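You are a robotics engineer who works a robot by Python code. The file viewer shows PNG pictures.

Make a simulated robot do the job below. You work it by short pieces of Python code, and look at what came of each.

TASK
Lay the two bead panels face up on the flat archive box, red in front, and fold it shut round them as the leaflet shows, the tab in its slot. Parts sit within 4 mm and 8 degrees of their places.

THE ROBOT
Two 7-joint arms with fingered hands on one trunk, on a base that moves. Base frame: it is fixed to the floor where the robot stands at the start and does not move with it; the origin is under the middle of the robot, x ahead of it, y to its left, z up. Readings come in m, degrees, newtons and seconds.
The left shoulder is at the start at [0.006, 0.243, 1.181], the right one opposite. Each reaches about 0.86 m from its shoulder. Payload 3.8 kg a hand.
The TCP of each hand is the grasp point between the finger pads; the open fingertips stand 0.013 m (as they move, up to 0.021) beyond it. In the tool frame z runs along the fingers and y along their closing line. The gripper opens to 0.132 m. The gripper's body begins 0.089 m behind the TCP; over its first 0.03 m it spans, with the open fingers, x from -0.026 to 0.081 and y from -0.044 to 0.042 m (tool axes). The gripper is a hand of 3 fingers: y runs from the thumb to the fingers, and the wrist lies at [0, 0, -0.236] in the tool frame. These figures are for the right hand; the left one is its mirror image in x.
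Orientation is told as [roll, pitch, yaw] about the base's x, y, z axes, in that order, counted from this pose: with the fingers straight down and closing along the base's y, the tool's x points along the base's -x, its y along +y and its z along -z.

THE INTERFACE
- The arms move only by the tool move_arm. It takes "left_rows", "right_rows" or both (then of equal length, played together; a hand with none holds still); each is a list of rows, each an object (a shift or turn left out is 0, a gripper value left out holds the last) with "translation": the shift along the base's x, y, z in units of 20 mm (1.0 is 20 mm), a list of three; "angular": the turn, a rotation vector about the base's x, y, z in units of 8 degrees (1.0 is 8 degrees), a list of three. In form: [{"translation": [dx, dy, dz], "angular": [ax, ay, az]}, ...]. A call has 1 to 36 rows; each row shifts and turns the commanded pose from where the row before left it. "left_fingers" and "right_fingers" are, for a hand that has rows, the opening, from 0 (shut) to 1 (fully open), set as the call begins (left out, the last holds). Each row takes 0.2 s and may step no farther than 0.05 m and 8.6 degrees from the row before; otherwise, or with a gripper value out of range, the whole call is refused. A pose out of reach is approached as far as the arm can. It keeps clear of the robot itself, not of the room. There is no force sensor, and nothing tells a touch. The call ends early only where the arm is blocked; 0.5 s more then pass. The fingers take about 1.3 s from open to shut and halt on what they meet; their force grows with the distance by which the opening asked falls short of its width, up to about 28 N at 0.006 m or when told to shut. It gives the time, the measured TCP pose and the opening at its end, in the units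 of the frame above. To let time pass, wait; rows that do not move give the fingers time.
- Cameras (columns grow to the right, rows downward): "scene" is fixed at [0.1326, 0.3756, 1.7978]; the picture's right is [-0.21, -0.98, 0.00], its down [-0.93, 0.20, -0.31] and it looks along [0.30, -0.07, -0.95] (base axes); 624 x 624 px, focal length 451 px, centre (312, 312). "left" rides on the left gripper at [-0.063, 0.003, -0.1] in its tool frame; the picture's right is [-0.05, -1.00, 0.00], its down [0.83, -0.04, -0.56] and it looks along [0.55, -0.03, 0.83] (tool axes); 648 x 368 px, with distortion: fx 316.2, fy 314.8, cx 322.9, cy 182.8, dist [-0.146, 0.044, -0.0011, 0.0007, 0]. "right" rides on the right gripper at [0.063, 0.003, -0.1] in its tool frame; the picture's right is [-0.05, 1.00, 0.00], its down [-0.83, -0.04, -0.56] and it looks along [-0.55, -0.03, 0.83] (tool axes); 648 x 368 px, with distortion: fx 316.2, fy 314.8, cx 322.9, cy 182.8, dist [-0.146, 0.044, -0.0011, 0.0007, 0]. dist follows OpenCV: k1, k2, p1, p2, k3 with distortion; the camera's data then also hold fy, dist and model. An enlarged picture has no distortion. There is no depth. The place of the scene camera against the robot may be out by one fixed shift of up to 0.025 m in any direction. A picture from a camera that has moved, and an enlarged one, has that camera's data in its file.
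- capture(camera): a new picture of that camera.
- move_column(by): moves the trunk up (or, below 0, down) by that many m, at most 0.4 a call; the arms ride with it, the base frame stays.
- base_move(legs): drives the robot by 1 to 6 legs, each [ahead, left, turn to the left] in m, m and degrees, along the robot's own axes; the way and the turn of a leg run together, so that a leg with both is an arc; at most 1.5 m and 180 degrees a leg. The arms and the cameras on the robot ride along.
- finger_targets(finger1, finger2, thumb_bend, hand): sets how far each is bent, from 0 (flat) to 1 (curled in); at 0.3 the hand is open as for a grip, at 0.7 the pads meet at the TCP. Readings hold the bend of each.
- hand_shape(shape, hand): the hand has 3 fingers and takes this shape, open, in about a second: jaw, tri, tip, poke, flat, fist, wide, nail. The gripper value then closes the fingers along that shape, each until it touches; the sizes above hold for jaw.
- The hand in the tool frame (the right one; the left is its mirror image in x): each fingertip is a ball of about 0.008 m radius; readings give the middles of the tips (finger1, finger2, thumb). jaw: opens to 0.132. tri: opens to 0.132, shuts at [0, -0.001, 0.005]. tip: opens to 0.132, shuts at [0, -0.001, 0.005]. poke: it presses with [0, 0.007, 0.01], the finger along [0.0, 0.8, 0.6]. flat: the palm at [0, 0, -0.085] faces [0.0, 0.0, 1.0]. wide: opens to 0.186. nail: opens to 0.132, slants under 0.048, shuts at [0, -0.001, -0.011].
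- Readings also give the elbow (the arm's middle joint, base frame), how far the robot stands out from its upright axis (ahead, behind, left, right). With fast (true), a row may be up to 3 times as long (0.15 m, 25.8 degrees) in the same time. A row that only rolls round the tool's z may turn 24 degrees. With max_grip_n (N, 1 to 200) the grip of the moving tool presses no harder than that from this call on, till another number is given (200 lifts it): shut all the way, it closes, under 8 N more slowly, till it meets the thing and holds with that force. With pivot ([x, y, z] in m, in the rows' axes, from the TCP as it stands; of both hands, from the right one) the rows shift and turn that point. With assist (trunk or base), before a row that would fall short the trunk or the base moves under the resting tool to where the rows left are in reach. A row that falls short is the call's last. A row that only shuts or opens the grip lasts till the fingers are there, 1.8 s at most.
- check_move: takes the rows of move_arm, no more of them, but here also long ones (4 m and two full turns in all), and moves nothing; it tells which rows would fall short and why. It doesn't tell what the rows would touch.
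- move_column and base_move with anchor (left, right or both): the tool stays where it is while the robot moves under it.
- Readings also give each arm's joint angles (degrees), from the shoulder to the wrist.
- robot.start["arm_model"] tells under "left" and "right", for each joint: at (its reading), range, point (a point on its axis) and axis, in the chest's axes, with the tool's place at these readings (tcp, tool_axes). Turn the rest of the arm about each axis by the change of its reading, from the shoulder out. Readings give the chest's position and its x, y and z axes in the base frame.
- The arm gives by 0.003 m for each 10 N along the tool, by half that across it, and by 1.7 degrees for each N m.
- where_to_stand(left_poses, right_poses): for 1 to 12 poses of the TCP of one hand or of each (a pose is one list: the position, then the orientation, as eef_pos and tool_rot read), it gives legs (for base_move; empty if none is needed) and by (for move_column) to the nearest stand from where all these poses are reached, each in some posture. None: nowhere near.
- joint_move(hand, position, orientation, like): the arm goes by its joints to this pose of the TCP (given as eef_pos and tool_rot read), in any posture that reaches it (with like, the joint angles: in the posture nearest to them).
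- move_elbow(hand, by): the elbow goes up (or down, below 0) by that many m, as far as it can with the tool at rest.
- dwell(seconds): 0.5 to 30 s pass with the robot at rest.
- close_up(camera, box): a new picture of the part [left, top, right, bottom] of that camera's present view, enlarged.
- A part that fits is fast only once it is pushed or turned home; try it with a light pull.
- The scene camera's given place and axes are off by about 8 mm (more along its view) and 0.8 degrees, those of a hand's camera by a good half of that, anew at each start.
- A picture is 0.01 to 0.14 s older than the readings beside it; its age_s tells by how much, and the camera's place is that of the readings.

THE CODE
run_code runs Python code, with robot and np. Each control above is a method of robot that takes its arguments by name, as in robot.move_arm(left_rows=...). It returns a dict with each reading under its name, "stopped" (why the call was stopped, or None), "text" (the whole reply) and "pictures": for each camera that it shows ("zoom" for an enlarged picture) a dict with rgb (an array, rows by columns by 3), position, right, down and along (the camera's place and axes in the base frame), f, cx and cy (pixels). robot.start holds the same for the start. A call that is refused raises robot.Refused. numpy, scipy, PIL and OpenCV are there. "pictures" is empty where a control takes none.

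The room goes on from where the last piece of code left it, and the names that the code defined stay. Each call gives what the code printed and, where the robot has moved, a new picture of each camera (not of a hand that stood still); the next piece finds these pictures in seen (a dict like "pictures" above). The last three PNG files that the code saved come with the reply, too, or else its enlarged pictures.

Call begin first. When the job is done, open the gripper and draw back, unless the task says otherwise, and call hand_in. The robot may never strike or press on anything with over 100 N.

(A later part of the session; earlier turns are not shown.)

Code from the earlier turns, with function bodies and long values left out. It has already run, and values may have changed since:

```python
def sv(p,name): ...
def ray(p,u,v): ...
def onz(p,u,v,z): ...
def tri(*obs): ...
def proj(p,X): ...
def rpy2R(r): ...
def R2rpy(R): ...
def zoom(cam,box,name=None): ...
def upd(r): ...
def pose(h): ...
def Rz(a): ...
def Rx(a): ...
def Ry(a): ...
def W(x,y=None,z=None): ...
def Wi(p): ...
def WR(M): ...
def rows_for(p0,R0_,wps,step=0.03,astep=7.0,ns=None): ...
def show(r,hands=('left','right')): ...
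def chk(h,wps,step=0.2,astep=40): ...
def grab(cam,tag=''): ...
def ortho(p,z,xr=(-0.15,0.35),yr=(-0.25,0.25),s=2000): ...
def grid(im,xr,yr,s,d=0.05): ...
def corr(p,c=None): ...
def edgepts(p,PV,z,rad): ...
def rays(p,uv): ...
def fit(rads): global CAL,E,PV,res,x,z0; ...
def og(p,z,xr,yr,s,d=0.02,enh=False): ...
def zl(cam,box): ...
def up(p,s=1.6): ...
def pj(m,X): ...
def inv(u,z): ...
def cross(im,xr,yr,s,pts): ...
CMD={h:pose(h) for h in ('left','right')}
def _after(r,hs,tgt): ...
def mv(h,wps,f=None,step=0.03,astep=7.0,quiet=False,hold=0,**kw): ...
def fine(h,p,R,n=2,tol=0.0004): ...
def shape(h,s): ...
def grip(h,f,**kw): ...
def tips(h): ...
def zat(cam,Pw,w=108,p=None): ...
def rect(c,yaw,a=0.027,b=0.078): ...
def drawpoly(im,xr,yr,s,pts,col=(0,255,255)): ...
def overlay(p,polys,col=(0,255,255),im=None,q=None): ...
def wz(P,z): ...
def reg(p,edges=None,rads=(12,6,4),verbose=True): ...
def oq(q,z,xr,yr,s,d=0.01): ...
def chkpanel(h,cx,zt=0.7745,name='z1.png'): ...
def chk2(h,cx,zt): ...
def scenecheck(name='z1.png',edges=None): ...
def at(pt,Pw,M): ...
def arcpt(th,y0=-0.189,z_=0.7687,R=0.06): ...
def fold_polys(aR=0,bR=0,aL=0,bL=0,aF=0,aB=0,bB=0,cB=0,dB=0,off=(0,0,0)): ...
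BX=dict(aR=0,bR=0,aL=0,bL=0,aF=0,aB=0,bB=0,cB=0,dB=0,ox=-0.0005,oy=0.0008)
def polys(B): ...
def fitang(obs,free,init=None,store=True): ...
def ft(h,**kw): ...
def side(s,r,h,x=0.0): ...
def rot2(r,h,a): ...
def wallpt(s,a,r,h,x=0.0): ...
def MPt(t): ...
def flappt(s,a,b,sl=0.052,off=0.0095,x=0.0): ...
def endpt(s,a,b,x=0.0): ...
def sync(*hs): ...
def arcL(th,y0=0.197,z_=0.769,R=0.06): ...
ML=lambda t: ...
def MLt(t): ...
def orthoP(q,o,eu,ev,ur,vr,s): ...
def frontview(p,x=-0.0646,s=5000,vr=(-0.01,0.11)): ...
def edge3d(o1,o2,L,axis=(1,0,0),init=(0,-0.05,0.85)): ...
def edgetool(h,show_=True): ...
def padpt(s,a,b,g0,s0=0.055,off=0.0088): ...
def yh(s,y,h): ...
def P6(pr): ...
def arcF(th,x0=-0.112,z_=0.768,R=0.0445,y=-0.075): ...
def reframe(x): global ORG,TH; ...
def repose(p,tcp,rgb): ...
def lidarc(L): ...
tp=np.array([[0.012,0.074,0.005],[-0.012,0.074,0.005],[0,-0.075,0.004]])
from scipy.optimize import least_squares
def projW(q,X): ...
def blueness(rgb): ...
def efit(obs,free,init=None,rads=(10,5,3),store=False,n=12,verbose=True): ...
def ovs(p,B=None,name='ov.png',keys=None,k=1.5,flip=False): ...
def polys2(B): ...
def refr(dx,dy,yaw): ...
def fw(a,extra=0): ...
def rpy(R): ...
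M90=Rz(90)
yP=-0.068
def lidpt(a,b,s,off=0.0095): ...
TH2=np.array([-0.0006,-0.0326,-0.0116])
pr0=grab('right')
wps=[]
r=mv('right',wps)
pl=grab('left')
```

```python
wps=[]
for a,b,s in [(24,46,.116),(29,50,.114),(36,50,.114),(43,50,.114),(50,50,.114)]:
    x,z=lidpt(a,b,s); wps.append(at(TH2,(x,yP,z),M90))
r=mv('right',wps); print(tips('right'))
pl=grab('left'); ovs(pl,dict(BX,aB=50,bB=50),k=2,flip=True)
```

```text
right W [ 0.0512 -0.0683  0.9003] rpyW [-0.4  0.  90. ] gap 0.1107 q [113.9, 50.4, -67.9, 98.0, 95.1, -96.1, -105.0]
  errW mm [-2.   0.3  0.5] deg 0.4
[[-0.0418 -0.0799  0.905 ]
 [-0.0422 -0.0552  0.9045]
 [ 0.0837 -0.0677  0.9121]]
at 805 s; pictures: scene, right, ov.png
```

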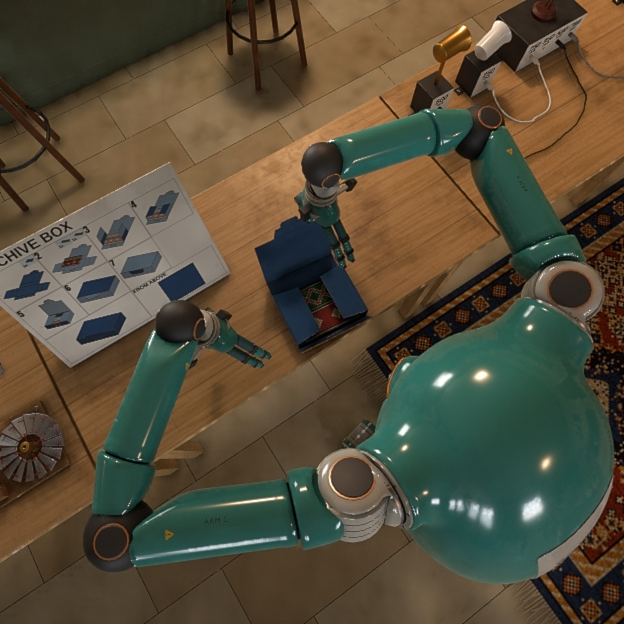

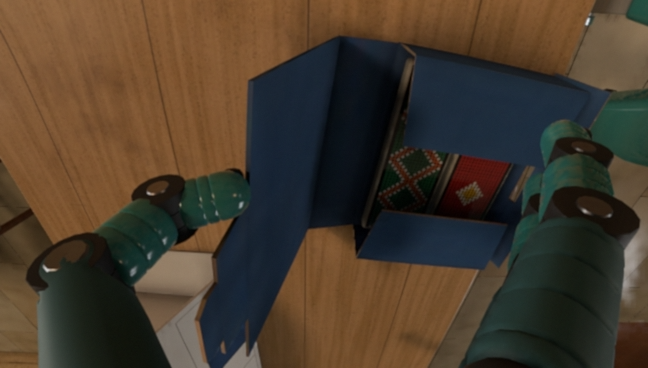

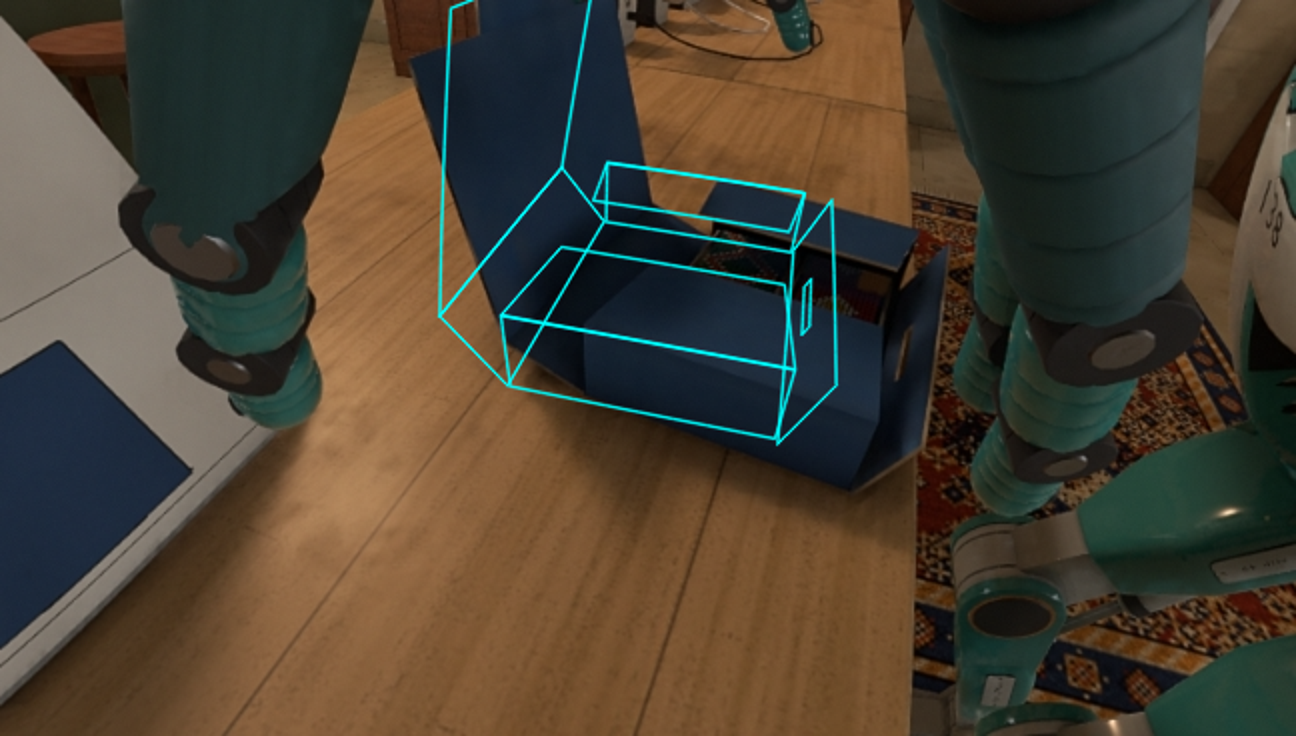

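```python
ps=zl('scene',[225,195,395,365]); sv(ps,'s0.png')
B0=dict(BX,ox=-0.04,oy=-0.008,yaw=-11,aB=28,bB=50)
ovs(ps,B0,'ov.png',k=1.5)
```

```text
at 805 s; pictures: s0.png, ov.png
```

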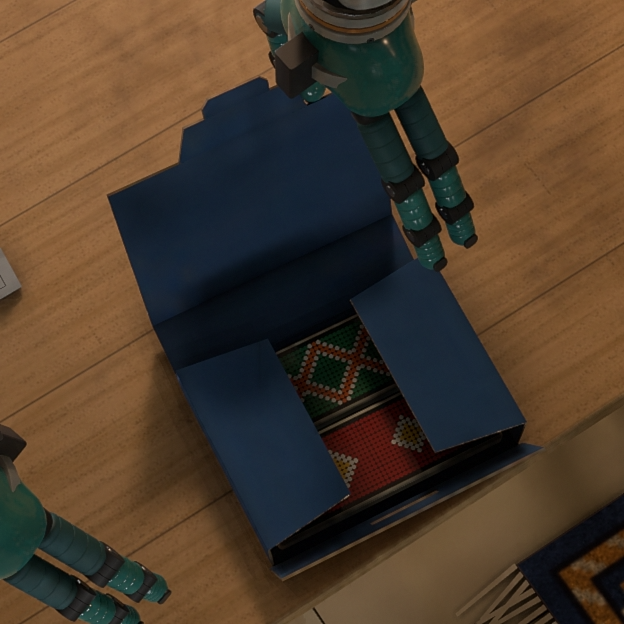

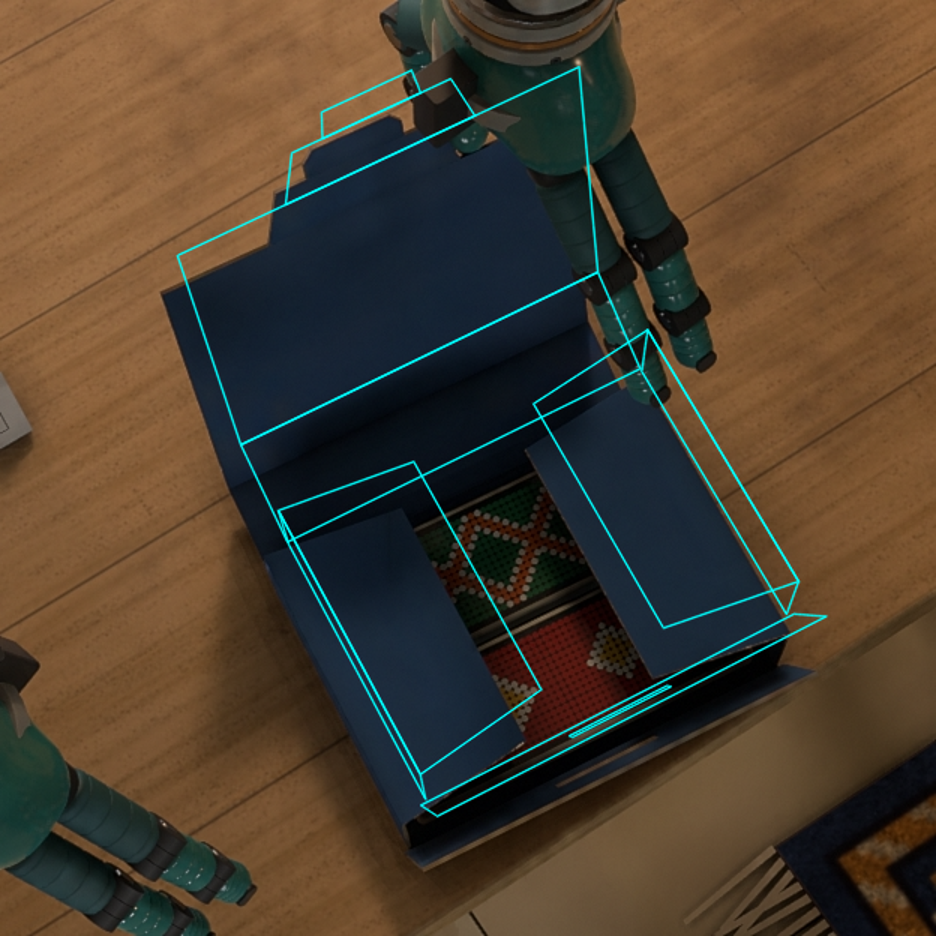

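```python
def pfit(obs,free,init):
    B=dict(BX); B.update(init); sc=np.array([0.001 if f in('ox','oy') else 1 for f in free])
    qs=[corr(o[0]) for o in obs]
    def res(x):
        B2=dict(B); B2.update(dict(zip(free,x*sc))); Q=polys2(B2)
        return np.concatenate([projW(q,Q[o[1]][o[2]])[0]-np.array(o[3:5]) for q,o in zip(qs,obs)])
    s=least_squares(res,np.array([B[f] for f in free])/sc); B.update(dict(zip(free,s.x*sc)))
    print('pfit',{f:round(float(v),2) for f,v in zip(free,s.x)},'rms px',np.sqrt(np.mean(s.fun**2)).round(2)); return B
B0=pfit([(ps,'Rf',2,349,300),(ps,'Rf',3,436,452),(ps,'Rf',0,526,425),(ps,'Lf',2,268,339),(ps,'Lf',3,350,495),(ps,'Lf',1,177,371),(ps,'lid',3,108,195),(ps,'lid',0,153,326),(ps,'F',2,543,448),(ps,'F',3,284,581)],['ox','oy','yaw','aB','bB','aF'],B0)
ovs(ps,B0,'ov.png',k=1.5); ovs(pl,B0,'ov2.png',k=2,flip=True)
print(polys2(B0)['F'].round(4))
```

```text
pfit {'ox': -53.84, 'oy': 9.47, 'yaw': -11.71, 'aB': 31.34, 'bB': 44.34, 'aF': 66.18} rms px 1.11
[[-0.1     0.112   0.7613]
 [-0.1369 -0.0662  0.7613]
 [-0.1544 -0.0626  0.8018]
 [-0.1175  0.1156  0.8018]]
at 805 s; pictures: ov.png, ov2.png
```

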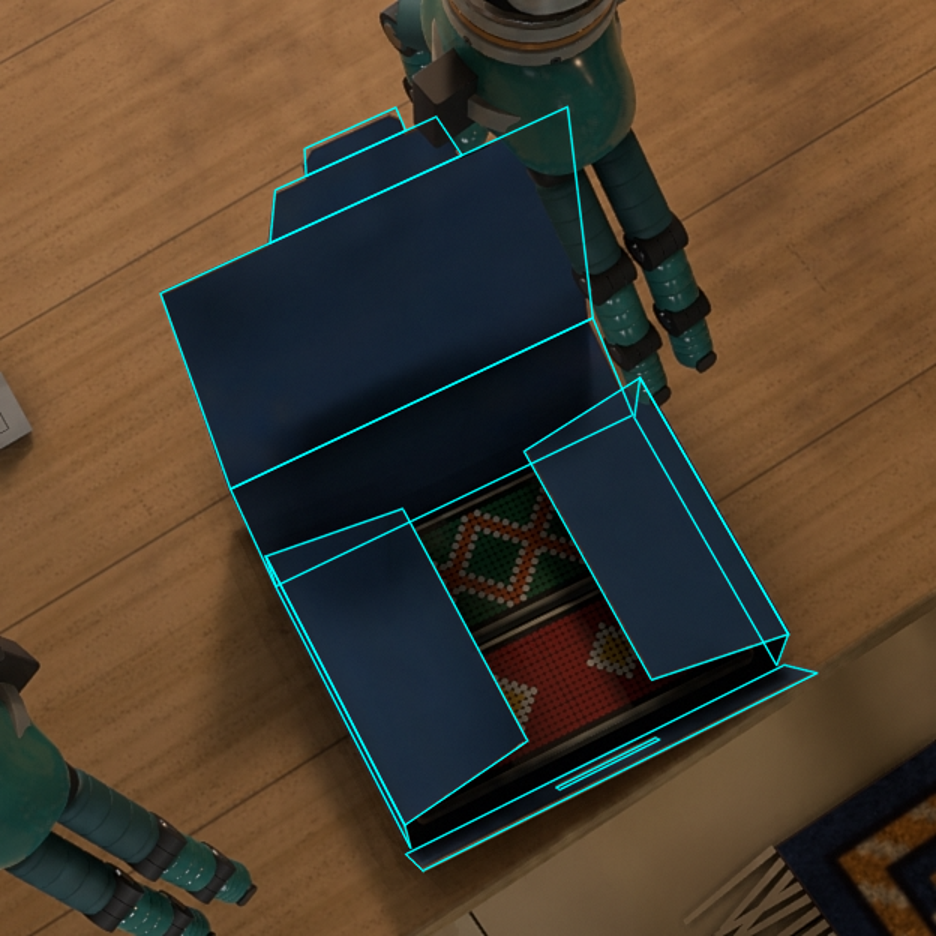

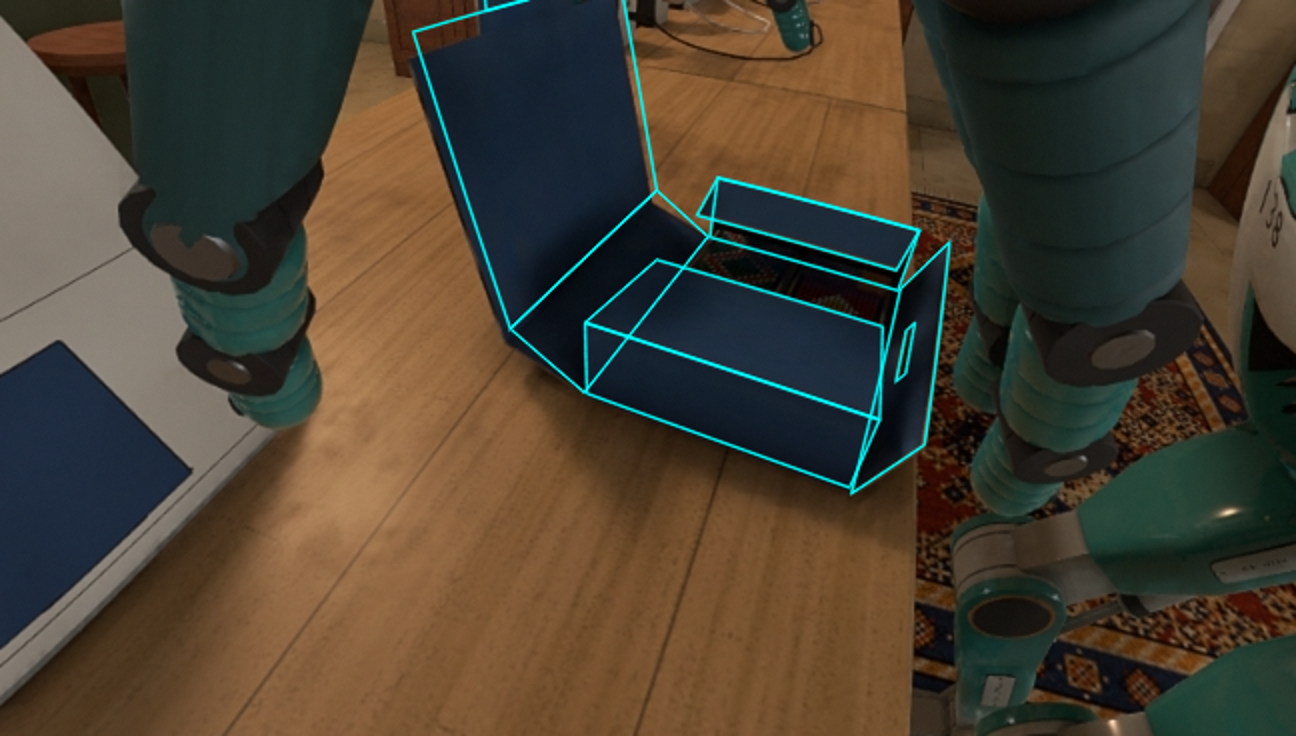

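```python
BX.update(B0); BX.update(aB=25,bB=50)
def boxpose(ox,oy,yaw,xl,z,M):
    v=Rz(yaw)@np.array([xl,0,0]); return (W(ox+v[0],oy+v[1],z),WR(Rz(yaw)@M))
MFL=Rz(180-4.6)
tpl=tp*np.array([-1,1,1])
print([Wi(W(0,0,0.8)+WR(MFL)@t).round(4) for t in tpl])
wl=[(W(-0.09,0.17,0.90),WR(Rz(130))),boxpose(-0.054,0.0095,-11.7,-0.112,0.86,MFL),boxpose(-0.054,0.0095,-11.7,-0.112,0.803,MFL),boxpose(-0.02,0.003,0,-0.098,0.803,MFL),boxpose(0,0,0,-0.095,0.803,MFL)]
c=chk('left',wl)
```

```text
[array([-0.0179, -0.0728,  0.795 ]), array([ 0.006 , -0.0747,  0.795 ]), array([0.006 , 0.0748, 0.796 ])]
every row is in reach
left fingertips at the last pose, as now bent (base frame): [[0.433, 0.18, 0.797], [0.455, 0.188, 0.798], [0.389, 0.323, 0.799]]
at 805 s; pictures: scene
```

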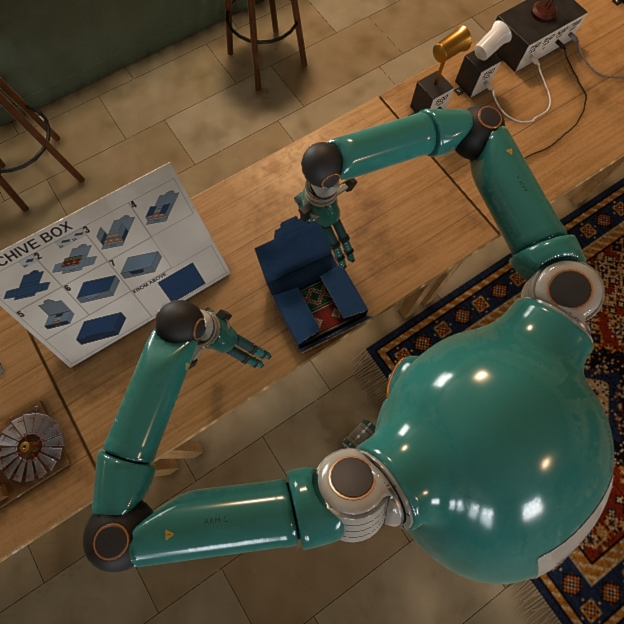

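```python
sync('left')
wl=[(W(-0.09,0.17,0.90),WR(Rz(130))),boxpose(-0.054,0.0095,-11.7,-0.114,0.86,MFL),boxpose(-0.054,0.0095,-11.7,-0.112,0.799,MFL)]
r=mv('left',wl); print(tips('left'))
wl=[boxpose(-0.054+0.03*t,0.0095-0.005*t,-11.7*(1-t),-0.095,0.799,MFL) for t in np.linspace(0,1,8)]
r=mv('left',wl); print(tips('left'))
ps=zl('scene',[225,195,395,365]); ovs(ps,dict(BX,ox=-0.028,oy=0.004,yaw=0,aB=40,bB=50,aF=78))
```

```text
left W [-0.1628  0.0327  0.7979] rpyW [  0.2  -0.5 163.6] gap 0.132 q [169.5, 20.6, -137.5, 134.6, -61.6, 16.2, 171.7]
  errW mm [ 0.9  0.5 -1.1] deg 0.55
[[-0.1954 -0.0352  0.7925]
 [-0.1731 -0.042   0.7933]
 [-0.1417  0.1046  0.7932]]
left W [-0.1199  0.0048  0.7983] rpyW [  0.3  -0.4 175.4] gap 0.1317 q [164.7, 22.3, -135.1, 124.5, -53.2, 24.0, 172.2]
  errW mm [-0.9  0.3 -0.7] deg 0.5
[[-0.138  -0.0683  0.793 ]
 [-0.1137 -0.0695  0.7938]
 [-0.1139  0.0795  0.7935]]
at 811 s; pictures: scene, left, ov.png
```

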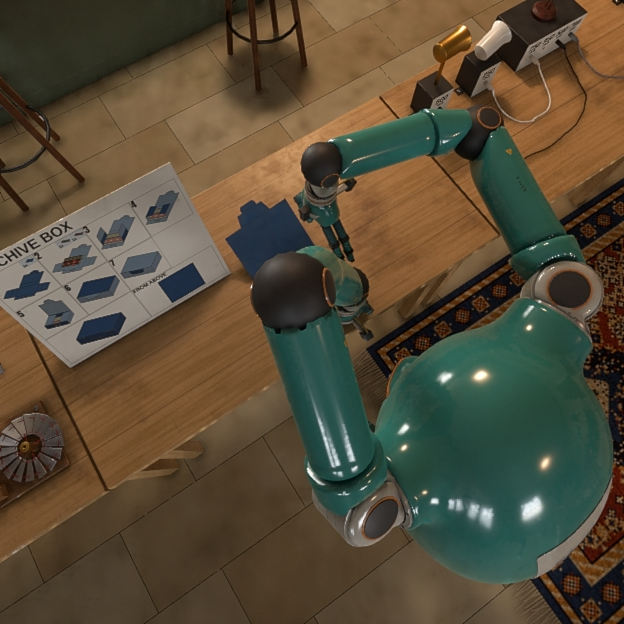

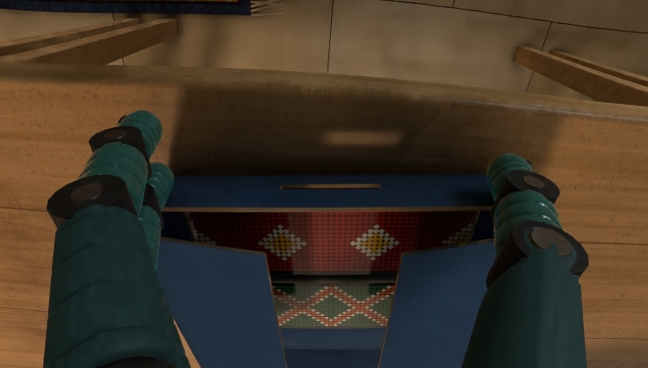

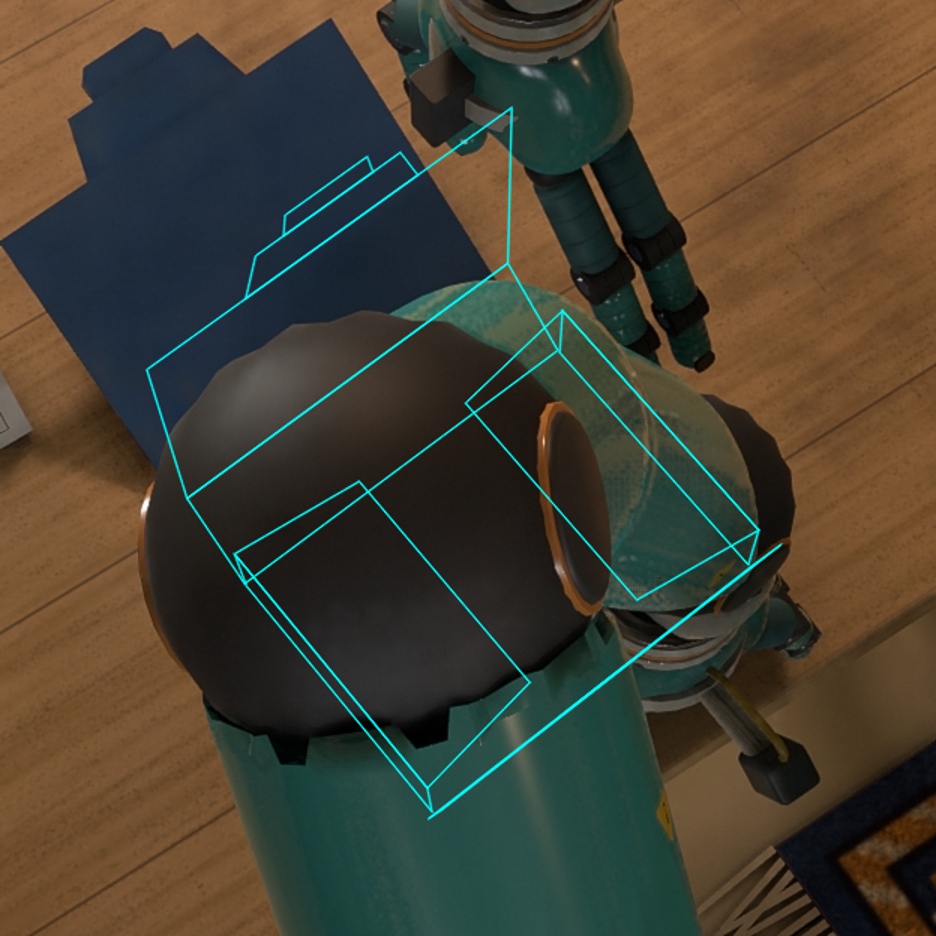

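```python
r=mv('left',[boxpose(-0.012,0.002,0,-0.095,0.799,MFL),boxpose(0.0,0.001,0,-0.095,0.799,MFL)]); print(tips('left'))
r=mv('right',[at(TH2,(0.16,-0.15,0.91),M90),at(TH2,(0.20,-0.17,0.88),M90)])
pr=grab('right')
B1=dict(BX,ox=-0.002,oy=0.002,yaw=0,aB=0,bB=25,aF=72)
ovs(pr,B1,k=2,flip=True)
```

```text
left W [-0.0946  0.0019  0.7993] rpyW [  0.4  -0.3 175.5] gap 0.1315 q [161.7, 24.2, -134.4, 119.9, -52.2, 28.1, 168.0]
  errW mm [0.4 0.9 0.3] deg 0.51
[[-0.1125 -0.0713  0.7941]
 [-0.0882 -0.0725  0.795 ]
 [-0.0887  0.0765  0.7944]]
right W [ 0.167  -0.1704  0.8683] rpyW [-0.2 -0.2 90.2] gap 0.1097 q [109.4, 52.9, -67.9, 73.5, 90.2, -94.5, -133.5]
  errW mm [-0.4  0.2 -0.1] deg 0.35
at 814 s; pictures: scene, right, left, ov.png
```

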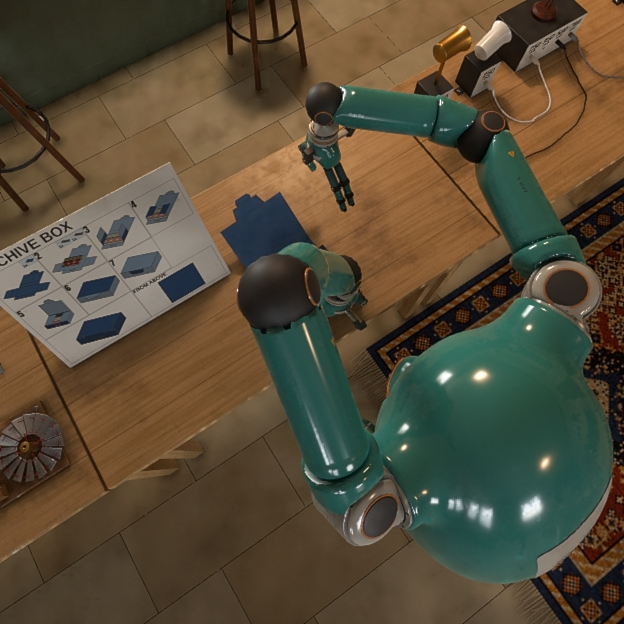

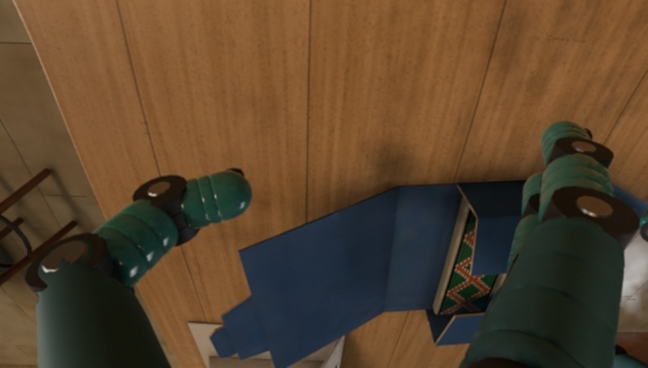

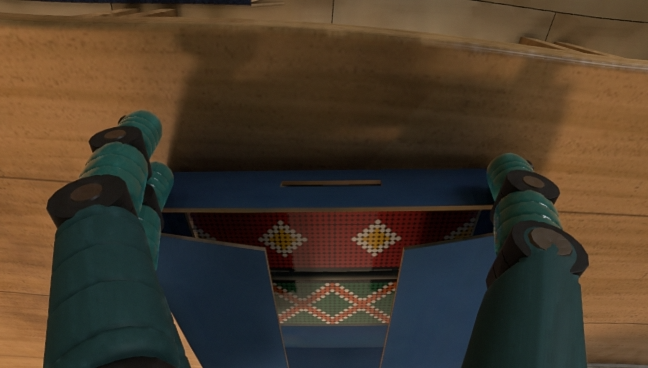

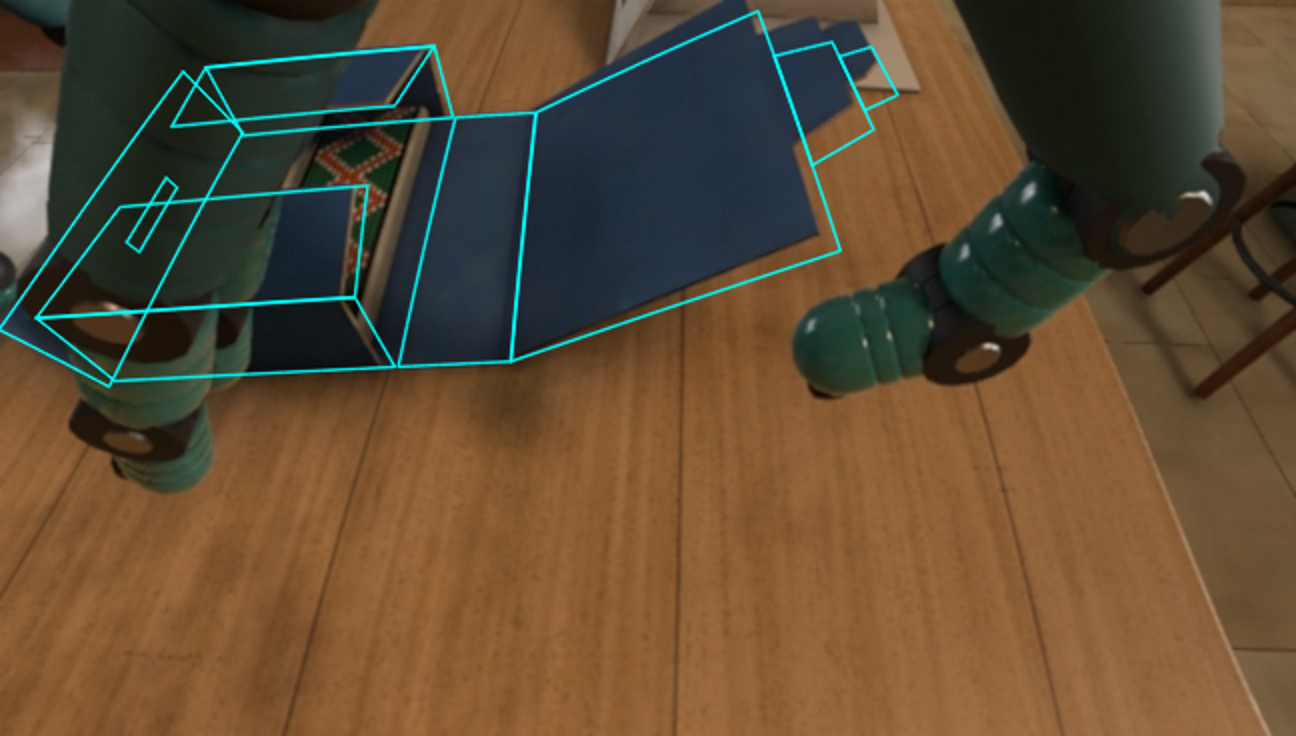

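```python
B1=efit([(pr,[('lid',1,2),('B',1,2),('lid',2,3,0.03,0.22),('Rw',0,1,0.6,0.95),('lid',3,0,0.5,0.9),('B',3,0),('Lw',1,2)])],['ox','oy','yaw','bB'],init=dict(B1,bB=32,ox=-0.004))
ovs(pr,B1,k=2,flip=True)
pl=grab('left'); ovs(pl,B1,'ov2.png',k=2,flip=True,keys=['F','slot','Rf','Lf'])
```

```text
efit 84 {'ox': -6.89, 'oy': 1.53, 'yaw': -0.03, 'bB': 29.03} med mm 0.26
at 814 s; pictures: ov.png, ov2.png
```

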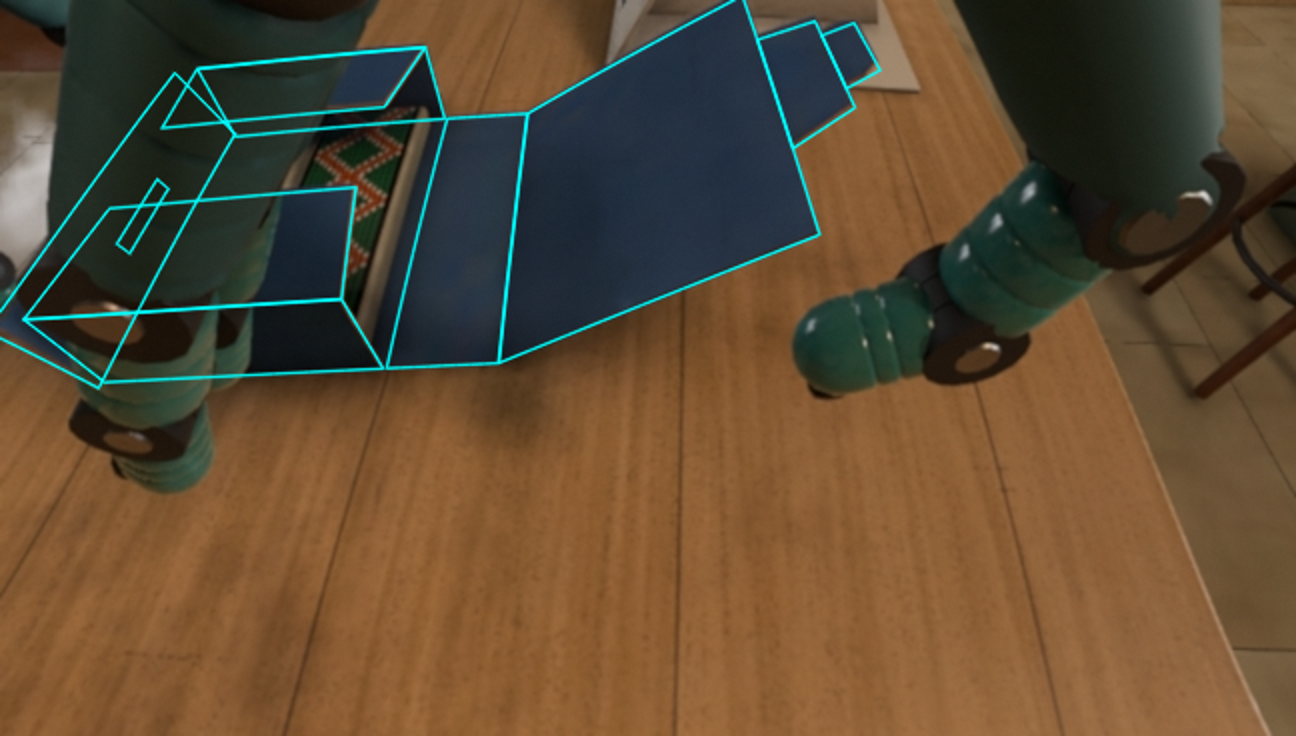

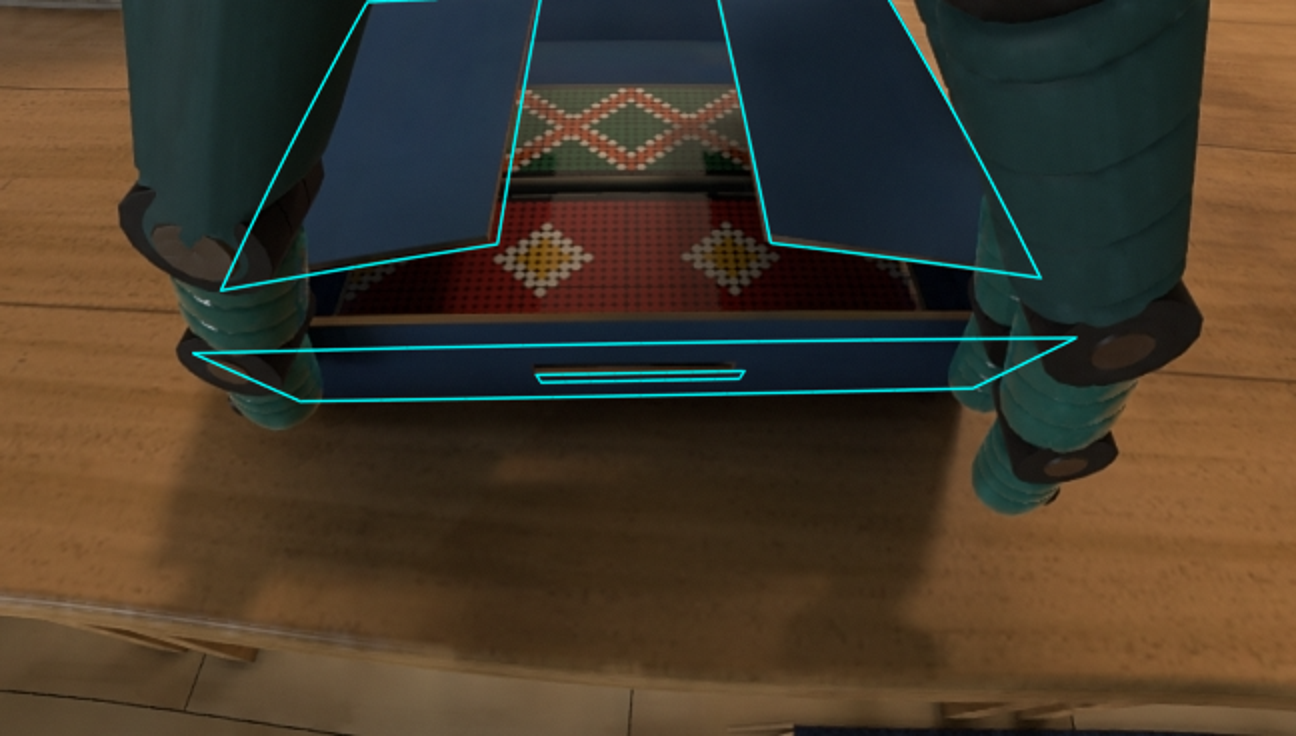

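```python
refr(-0.0062,0.0015,0.0); BX.update(aB=0,bB=29,aF=80)
sync('right'); yP=-0.067
def lp(L): 
    w=[]
    for a,b,s in L:
        x,z=lidpt(a,b,s); w.append(at(TH2,(x,yP,z),M90))
    return w
wps=[at(TH2,(0.255,-0.12,0.86),M90),at(TH2,(0.255,yP,0.84),M90),at(TH2,(0.252,yP,0.808),M90),at(TH2,(0.238,yP,0.808),M90)]+lp([(0,29,.127),(5,35,.123),(10,41,.119),(15,46,.115),(20,50,.112),(25,54,.109),(30,56,.106),(35,56,.105),(40,56,.105)])
c=chk('right',wps)
r=mv('right',wps); print(tips('right'))
pr=grab('right'); ovs(pr,dict(BX,aB=40,bB=56),k=2,flip=True)
```

```text
ORG [0.4952 0.2932 0.    ] TH 26.29894217470634
every row is in reach
right fingertips at the last pose, as now bent (base frame): [[0.507, 0.211, 0.89], [0.496, 0.233, 0.889], [0.614, 0.277, 0.897]]
right W [ 0.0676 -0.0685  0.8858] rpyW [-0.3  0.1 89.6] gap 0.1102 q [111.6, 48.7, -67.0, 95.8, 92.4, -96.2, -105.9]
  errW mm [-0.3 -0.9  0.3] deg 0.51
[[-0.0254 -0.0795  0.8906]
 [-0.0257 -0.0548  0.8902]
 [ 0.1002 -0.0682  0.8976]]
at 817 s; pictures: scene, right, ov.png
```

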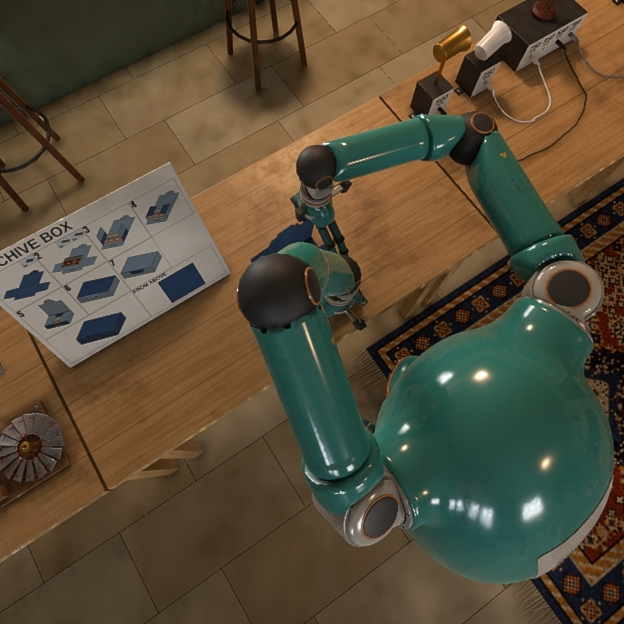

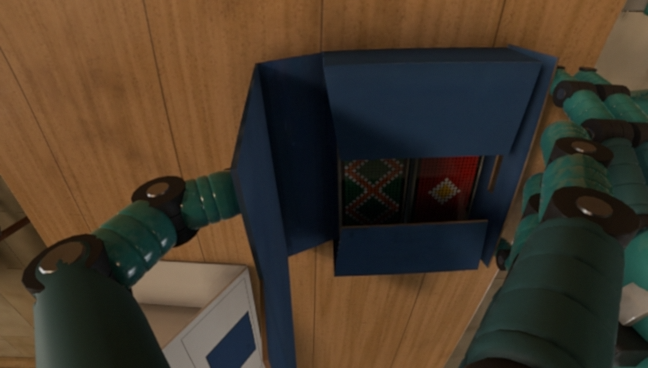

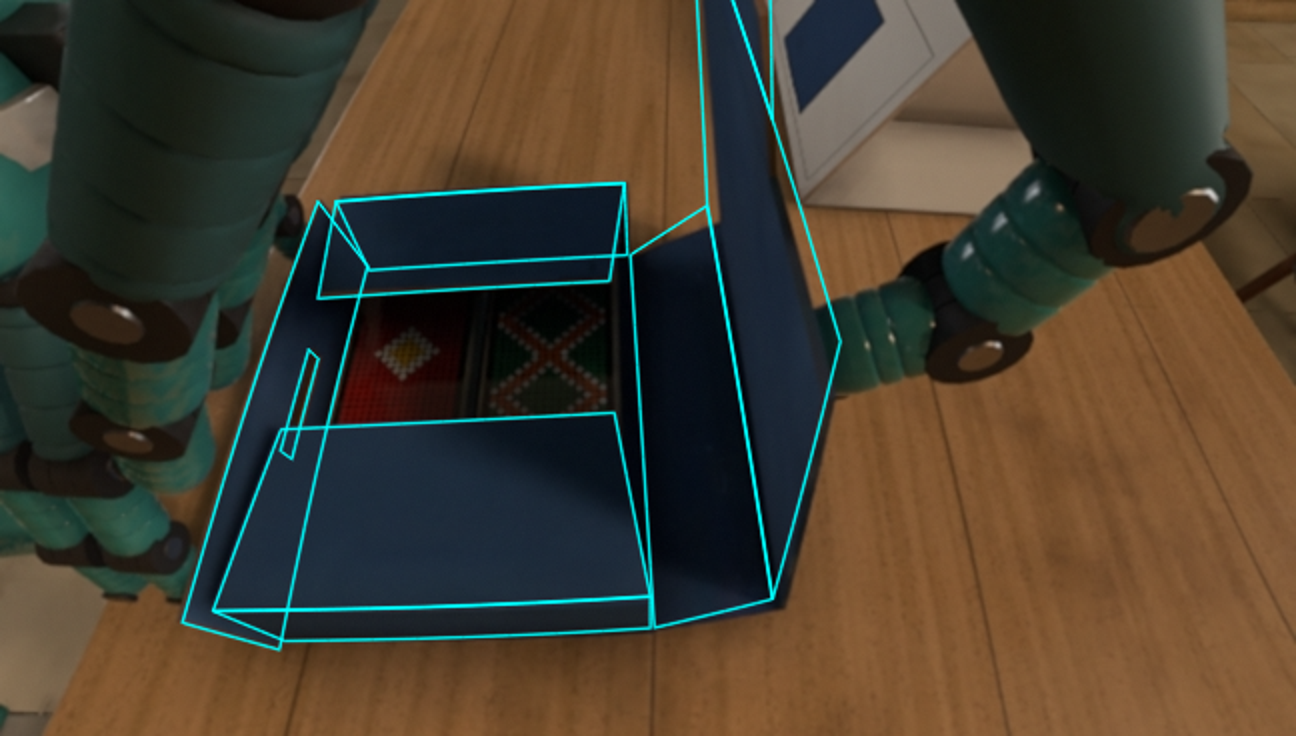

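```python
grip('right',0.34); r=robot.dwell(seconds=1); upd(r); print(r['right_fingertips']); print(tips('right'))
TH3=np.array(r['right_fingertips'][2])
def rp(th,rad):
    t=np.radians(th); return at(TH3,(0.066+rad*np.cos(t),yP,0.7615+rad*np.sin(t)),M90)
wps=[rp(78,0.1425),rp(83,0.144),rp(88,0.1455),rp(93,0.147),rp(98,0.148),rp(103,0.1485)]
c=chk('right',wps)
r=mv('right',wps); print(tips('right'))
pr=grab('right'); ovs(pr,dict(BX,aB=54,bB=62),k=2,flip=True)
```

```text
right gap 0.0789 bend [0.39, 0.38, 0.42] tips [[0.0119, 0.0599, 0.0053], [-0.0122, 0.0604, 0.0042], [-0.0004, -0.0364, -0.008]]
[[0.0122, 0.0221, -0.0027], [-0.0121, 0.0242, 0.0006], [-0.0006, -0.0188, -0.0062]]
[[ 0.0458 -0.0805  0.8881]
 [ 0.0439 -0.0562  0.8847]
 [ 0.0868 -0.068   0.8917]]
every row is in reach
right fingertips at the last pose, as now bent (base frame): [[0.524, 0.22, 0.904], [0.512, 0.241, 0.901], [0.55, 0.246, 0.909]]
right W [ 0.0134 -0.0686  0.8994] rpyW [-0.3  0.1 89.6] gap 0.0435 q [112.5, 51.6, -63.8, 108.0, 95.8, -98.6, -95.8]
  errW mm [-0.4 -1.  -0.6] deg 0.51
[[-0.0174 -0.0805  0.9103]
 [-0.0162 -0.0565  0.9098]
 [ 0.0445 -0.0689  0.9108]]
at 821 s; pictures: scene, right, ov.png
```

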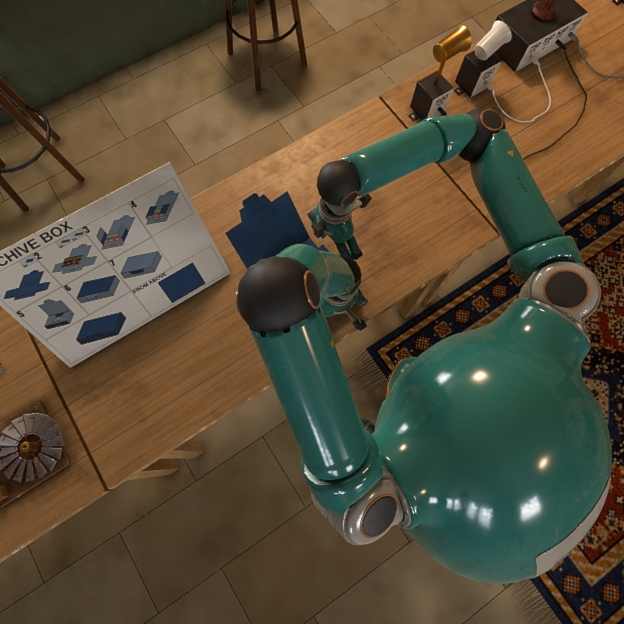

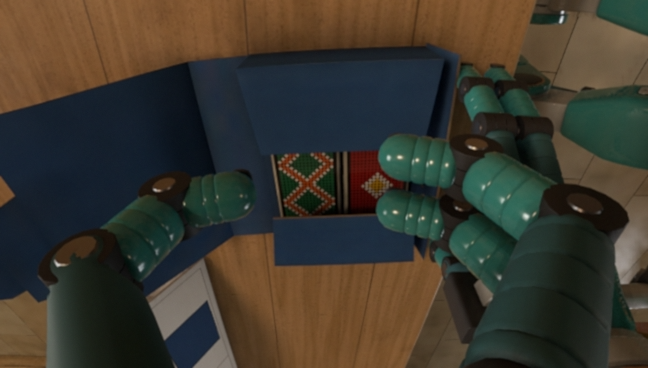

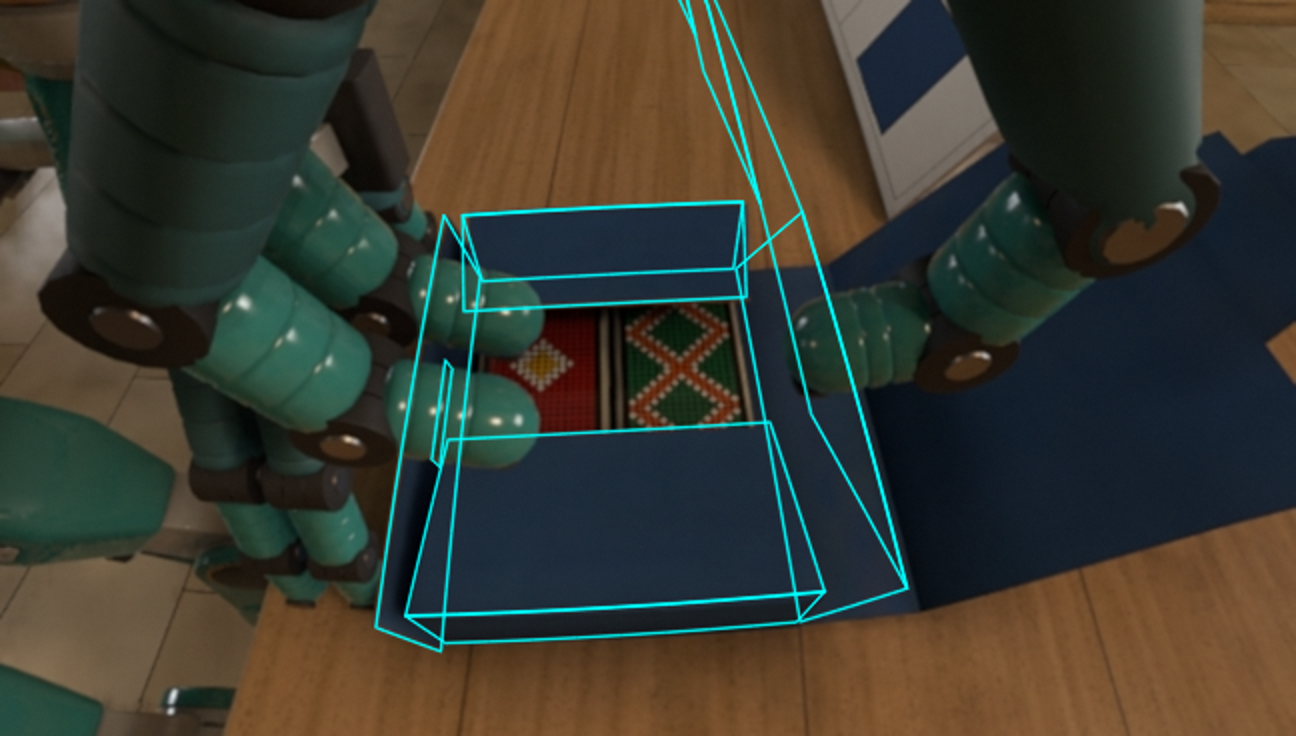

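```python
r=mv('right',[(W(0.03,-0.18,0.91),WR(M90)),(W(0.08,-0.20,0.87),WR(M90))],quiet=True)
grip('right',1.0); shape('right','wide'); r=robot.dwell(seconds=1); upd(r); print(r['right_fingertips'])
TW=np.array(r['right_fingertips'][2])
pr=grab('right')
B1=efit([(pr,[('lid',1,2,0.05,0.6),('B',1,2),('Rw',0,1,0.1,0.95),('lid',3,0,0.5,0.9),('B',3,0),('Lw',1,2)])],['ox','oy','yaw','aB','bB'],init=dict(BX,aB=2,bB=45),rads=(16,8,4))
ovs(pr,B1,k=2,flip=True)
```

```text
right gap 0.132 bend [0.3, 0.3, 0.3] tips [[0.0124, 0.0739, 0.0048], [-0.0125, 0.0737, 0.0055], [0.0004, -0.075, 0.0048]]
[[0.0111, 0.1017, -0.0119], [-0.0119, 0.1027, -0.012], [0.0002, -0.102, -0.0163]]
efit 69 {'ox': -1.0, 'oy': -1.87, 'yaw': -0.69, 'aB': 2.64, 'bB': 47.76} med mm 0.26
at 826 s; pictures: scene, right, ov.png
```

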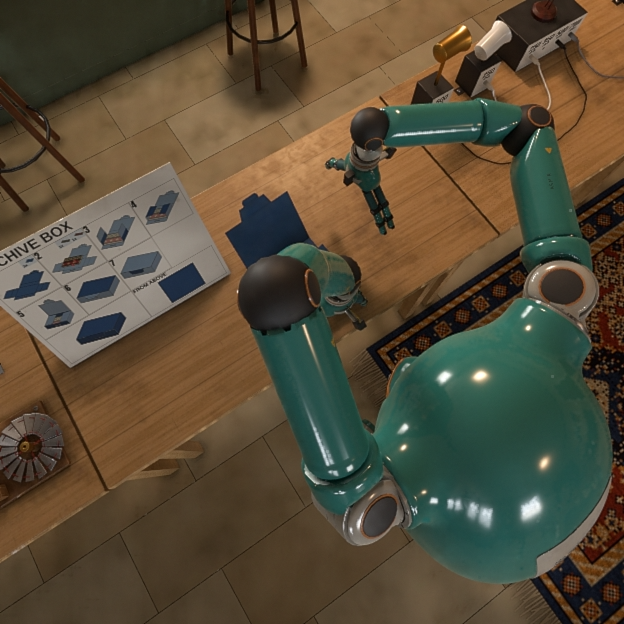

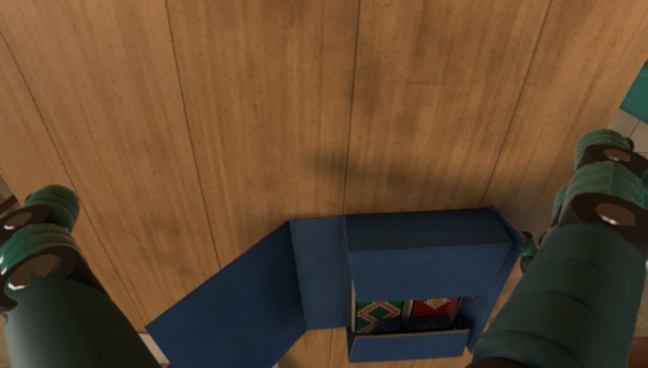

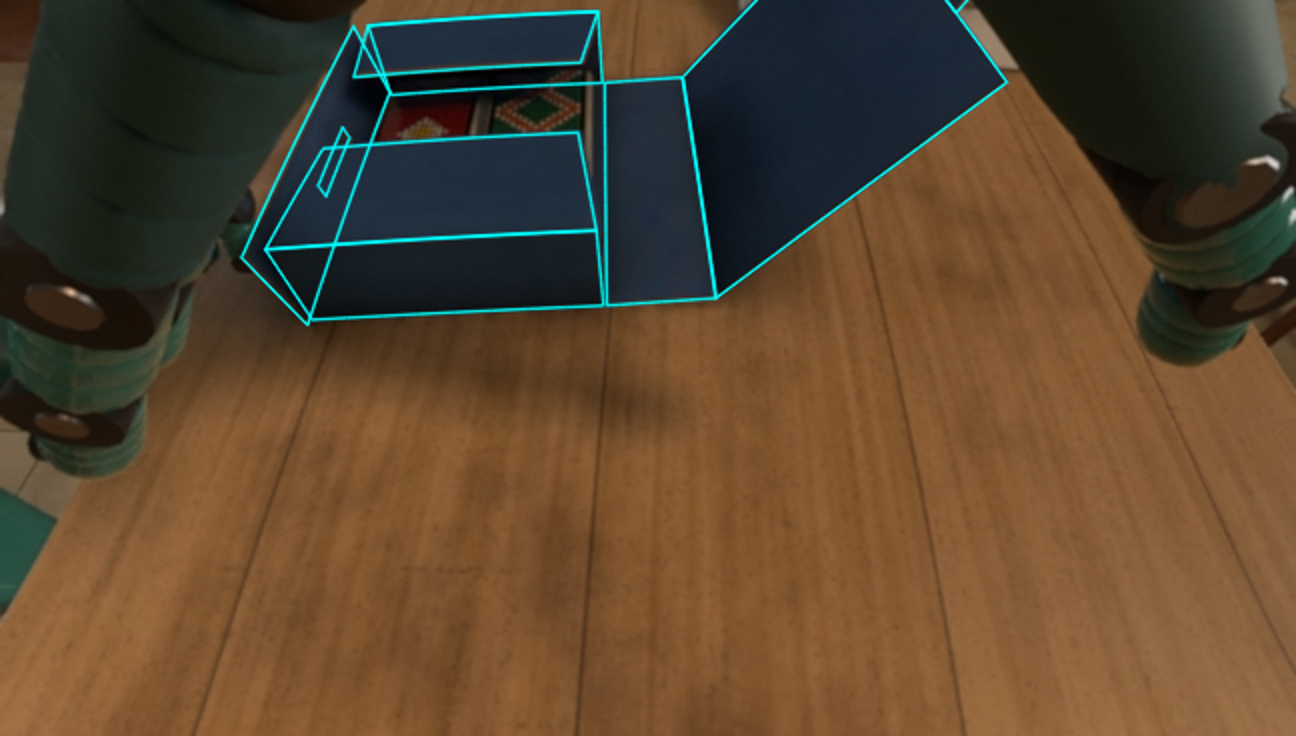

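```python
refr(-0.0005,-0.001,-0.4); BX.update(aB=2.6,bB=47.8)
MR=Ry(-7)@Rx(55)@Rz(-90)
def rpt(a,b,s,y=-0.069,M=None):
    x,z=lidpt(a,b,s); return at(TW,(x,y,z),MR if M is None else M)
print(lidpt(2.6,48,0.027))
pre=[(W(0.10,-0.24,0.89),WR(Rz(45))),(W(0.12,-0.24,0.89),WR(Rz(-20))),(W(0.15,-0.22,0.88),WR(Rx(20)@Rz(-80))),at(TW,(0.145,-0.14,0.80),MR),at(TW,(0.145,-0.11,0.776),MR),at(TW,(0.145,-0.069,0.776),MR)]
path=[rpt(a,b,0.025) for a,b in [(3,50),(10,56),(20,63),(30,66),(45,66),(60,66),(75,66),(90,66)]]
c=chk('right',pre+path[:1])
p_,R_=pre[-1]
for nm,t in (('f2',(-0.012,0.1027,-0.012)),('f1',(0.012,0.1027,-0.012)),('box',(-0.055,0,-0.09)),('cam',(0.081,0,-0.1)),('wrist',(0,0,-0.236)),('tcp',(0,0,0))): print(nm,Wi(p_+R_@np.array(t)).round(3))
TLm=np.array([0,0,0.005])
print(Wi(CMD['left'][0]))
for tilt in (25,35):
    c=chk('left',[at(TLm,(-0.0885,0,0.7945),Ry(-tilt)@MFL)])
```

```text
ORG [0.4952 0.2921 0.    ] TH 25.89894217470634
(np.float64(0.13743030958484967), np.float64(0.7784659270510818))
every row is in reach
right fingertips at the last pose, as now bent (base frame): [[0.824, 0.387, 0.812], [0.832, 0.376, 0.792], [0.647, 0.289, 0.779]]
f2 [ 0.35  -0.072  0.789]
f1 [ 0.347 -0.059  0.808]
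box [ 0.247 -0.161  0.786]
cam [ 0.232 -0.091  0.902]
wrist [ 0.231 -0.249  0.913]
tcp [ 0.247 -0.056  0.779]
[-0.0883 -0.0001  0.799 ]
left hand would fall short: row 1 (row 1: joint 1, 7 at its end (1 is at the shoulder); short by 0.004 m and 20.0 degrees; another posture of the arm reaches the last pose; with assist the robot looks for a place from which the rows are in reach)
left fingertips at the last pose, as now bent (base frame): [[0.433, 0.181, 0.785], [0.453, 0.187, 0.797], [0.387, 0.322, 0.797]]
left hand would fall short: row 1 (row 1: joint 1, 7 at its end (1 is at the shoulder); short by 0.005 m and 30.0 degrees; another posture of the arm reaches the last pose; with assist the robot looks for a place from which the rows are in reach)
left fingertips at the last pose, as now bent (base frame): [[0.434, 0.181, 0.783], [0.453, 0.187, 0.797], [0.386, 0.322, 0.798]]
at 826 s; pictures: scene
```

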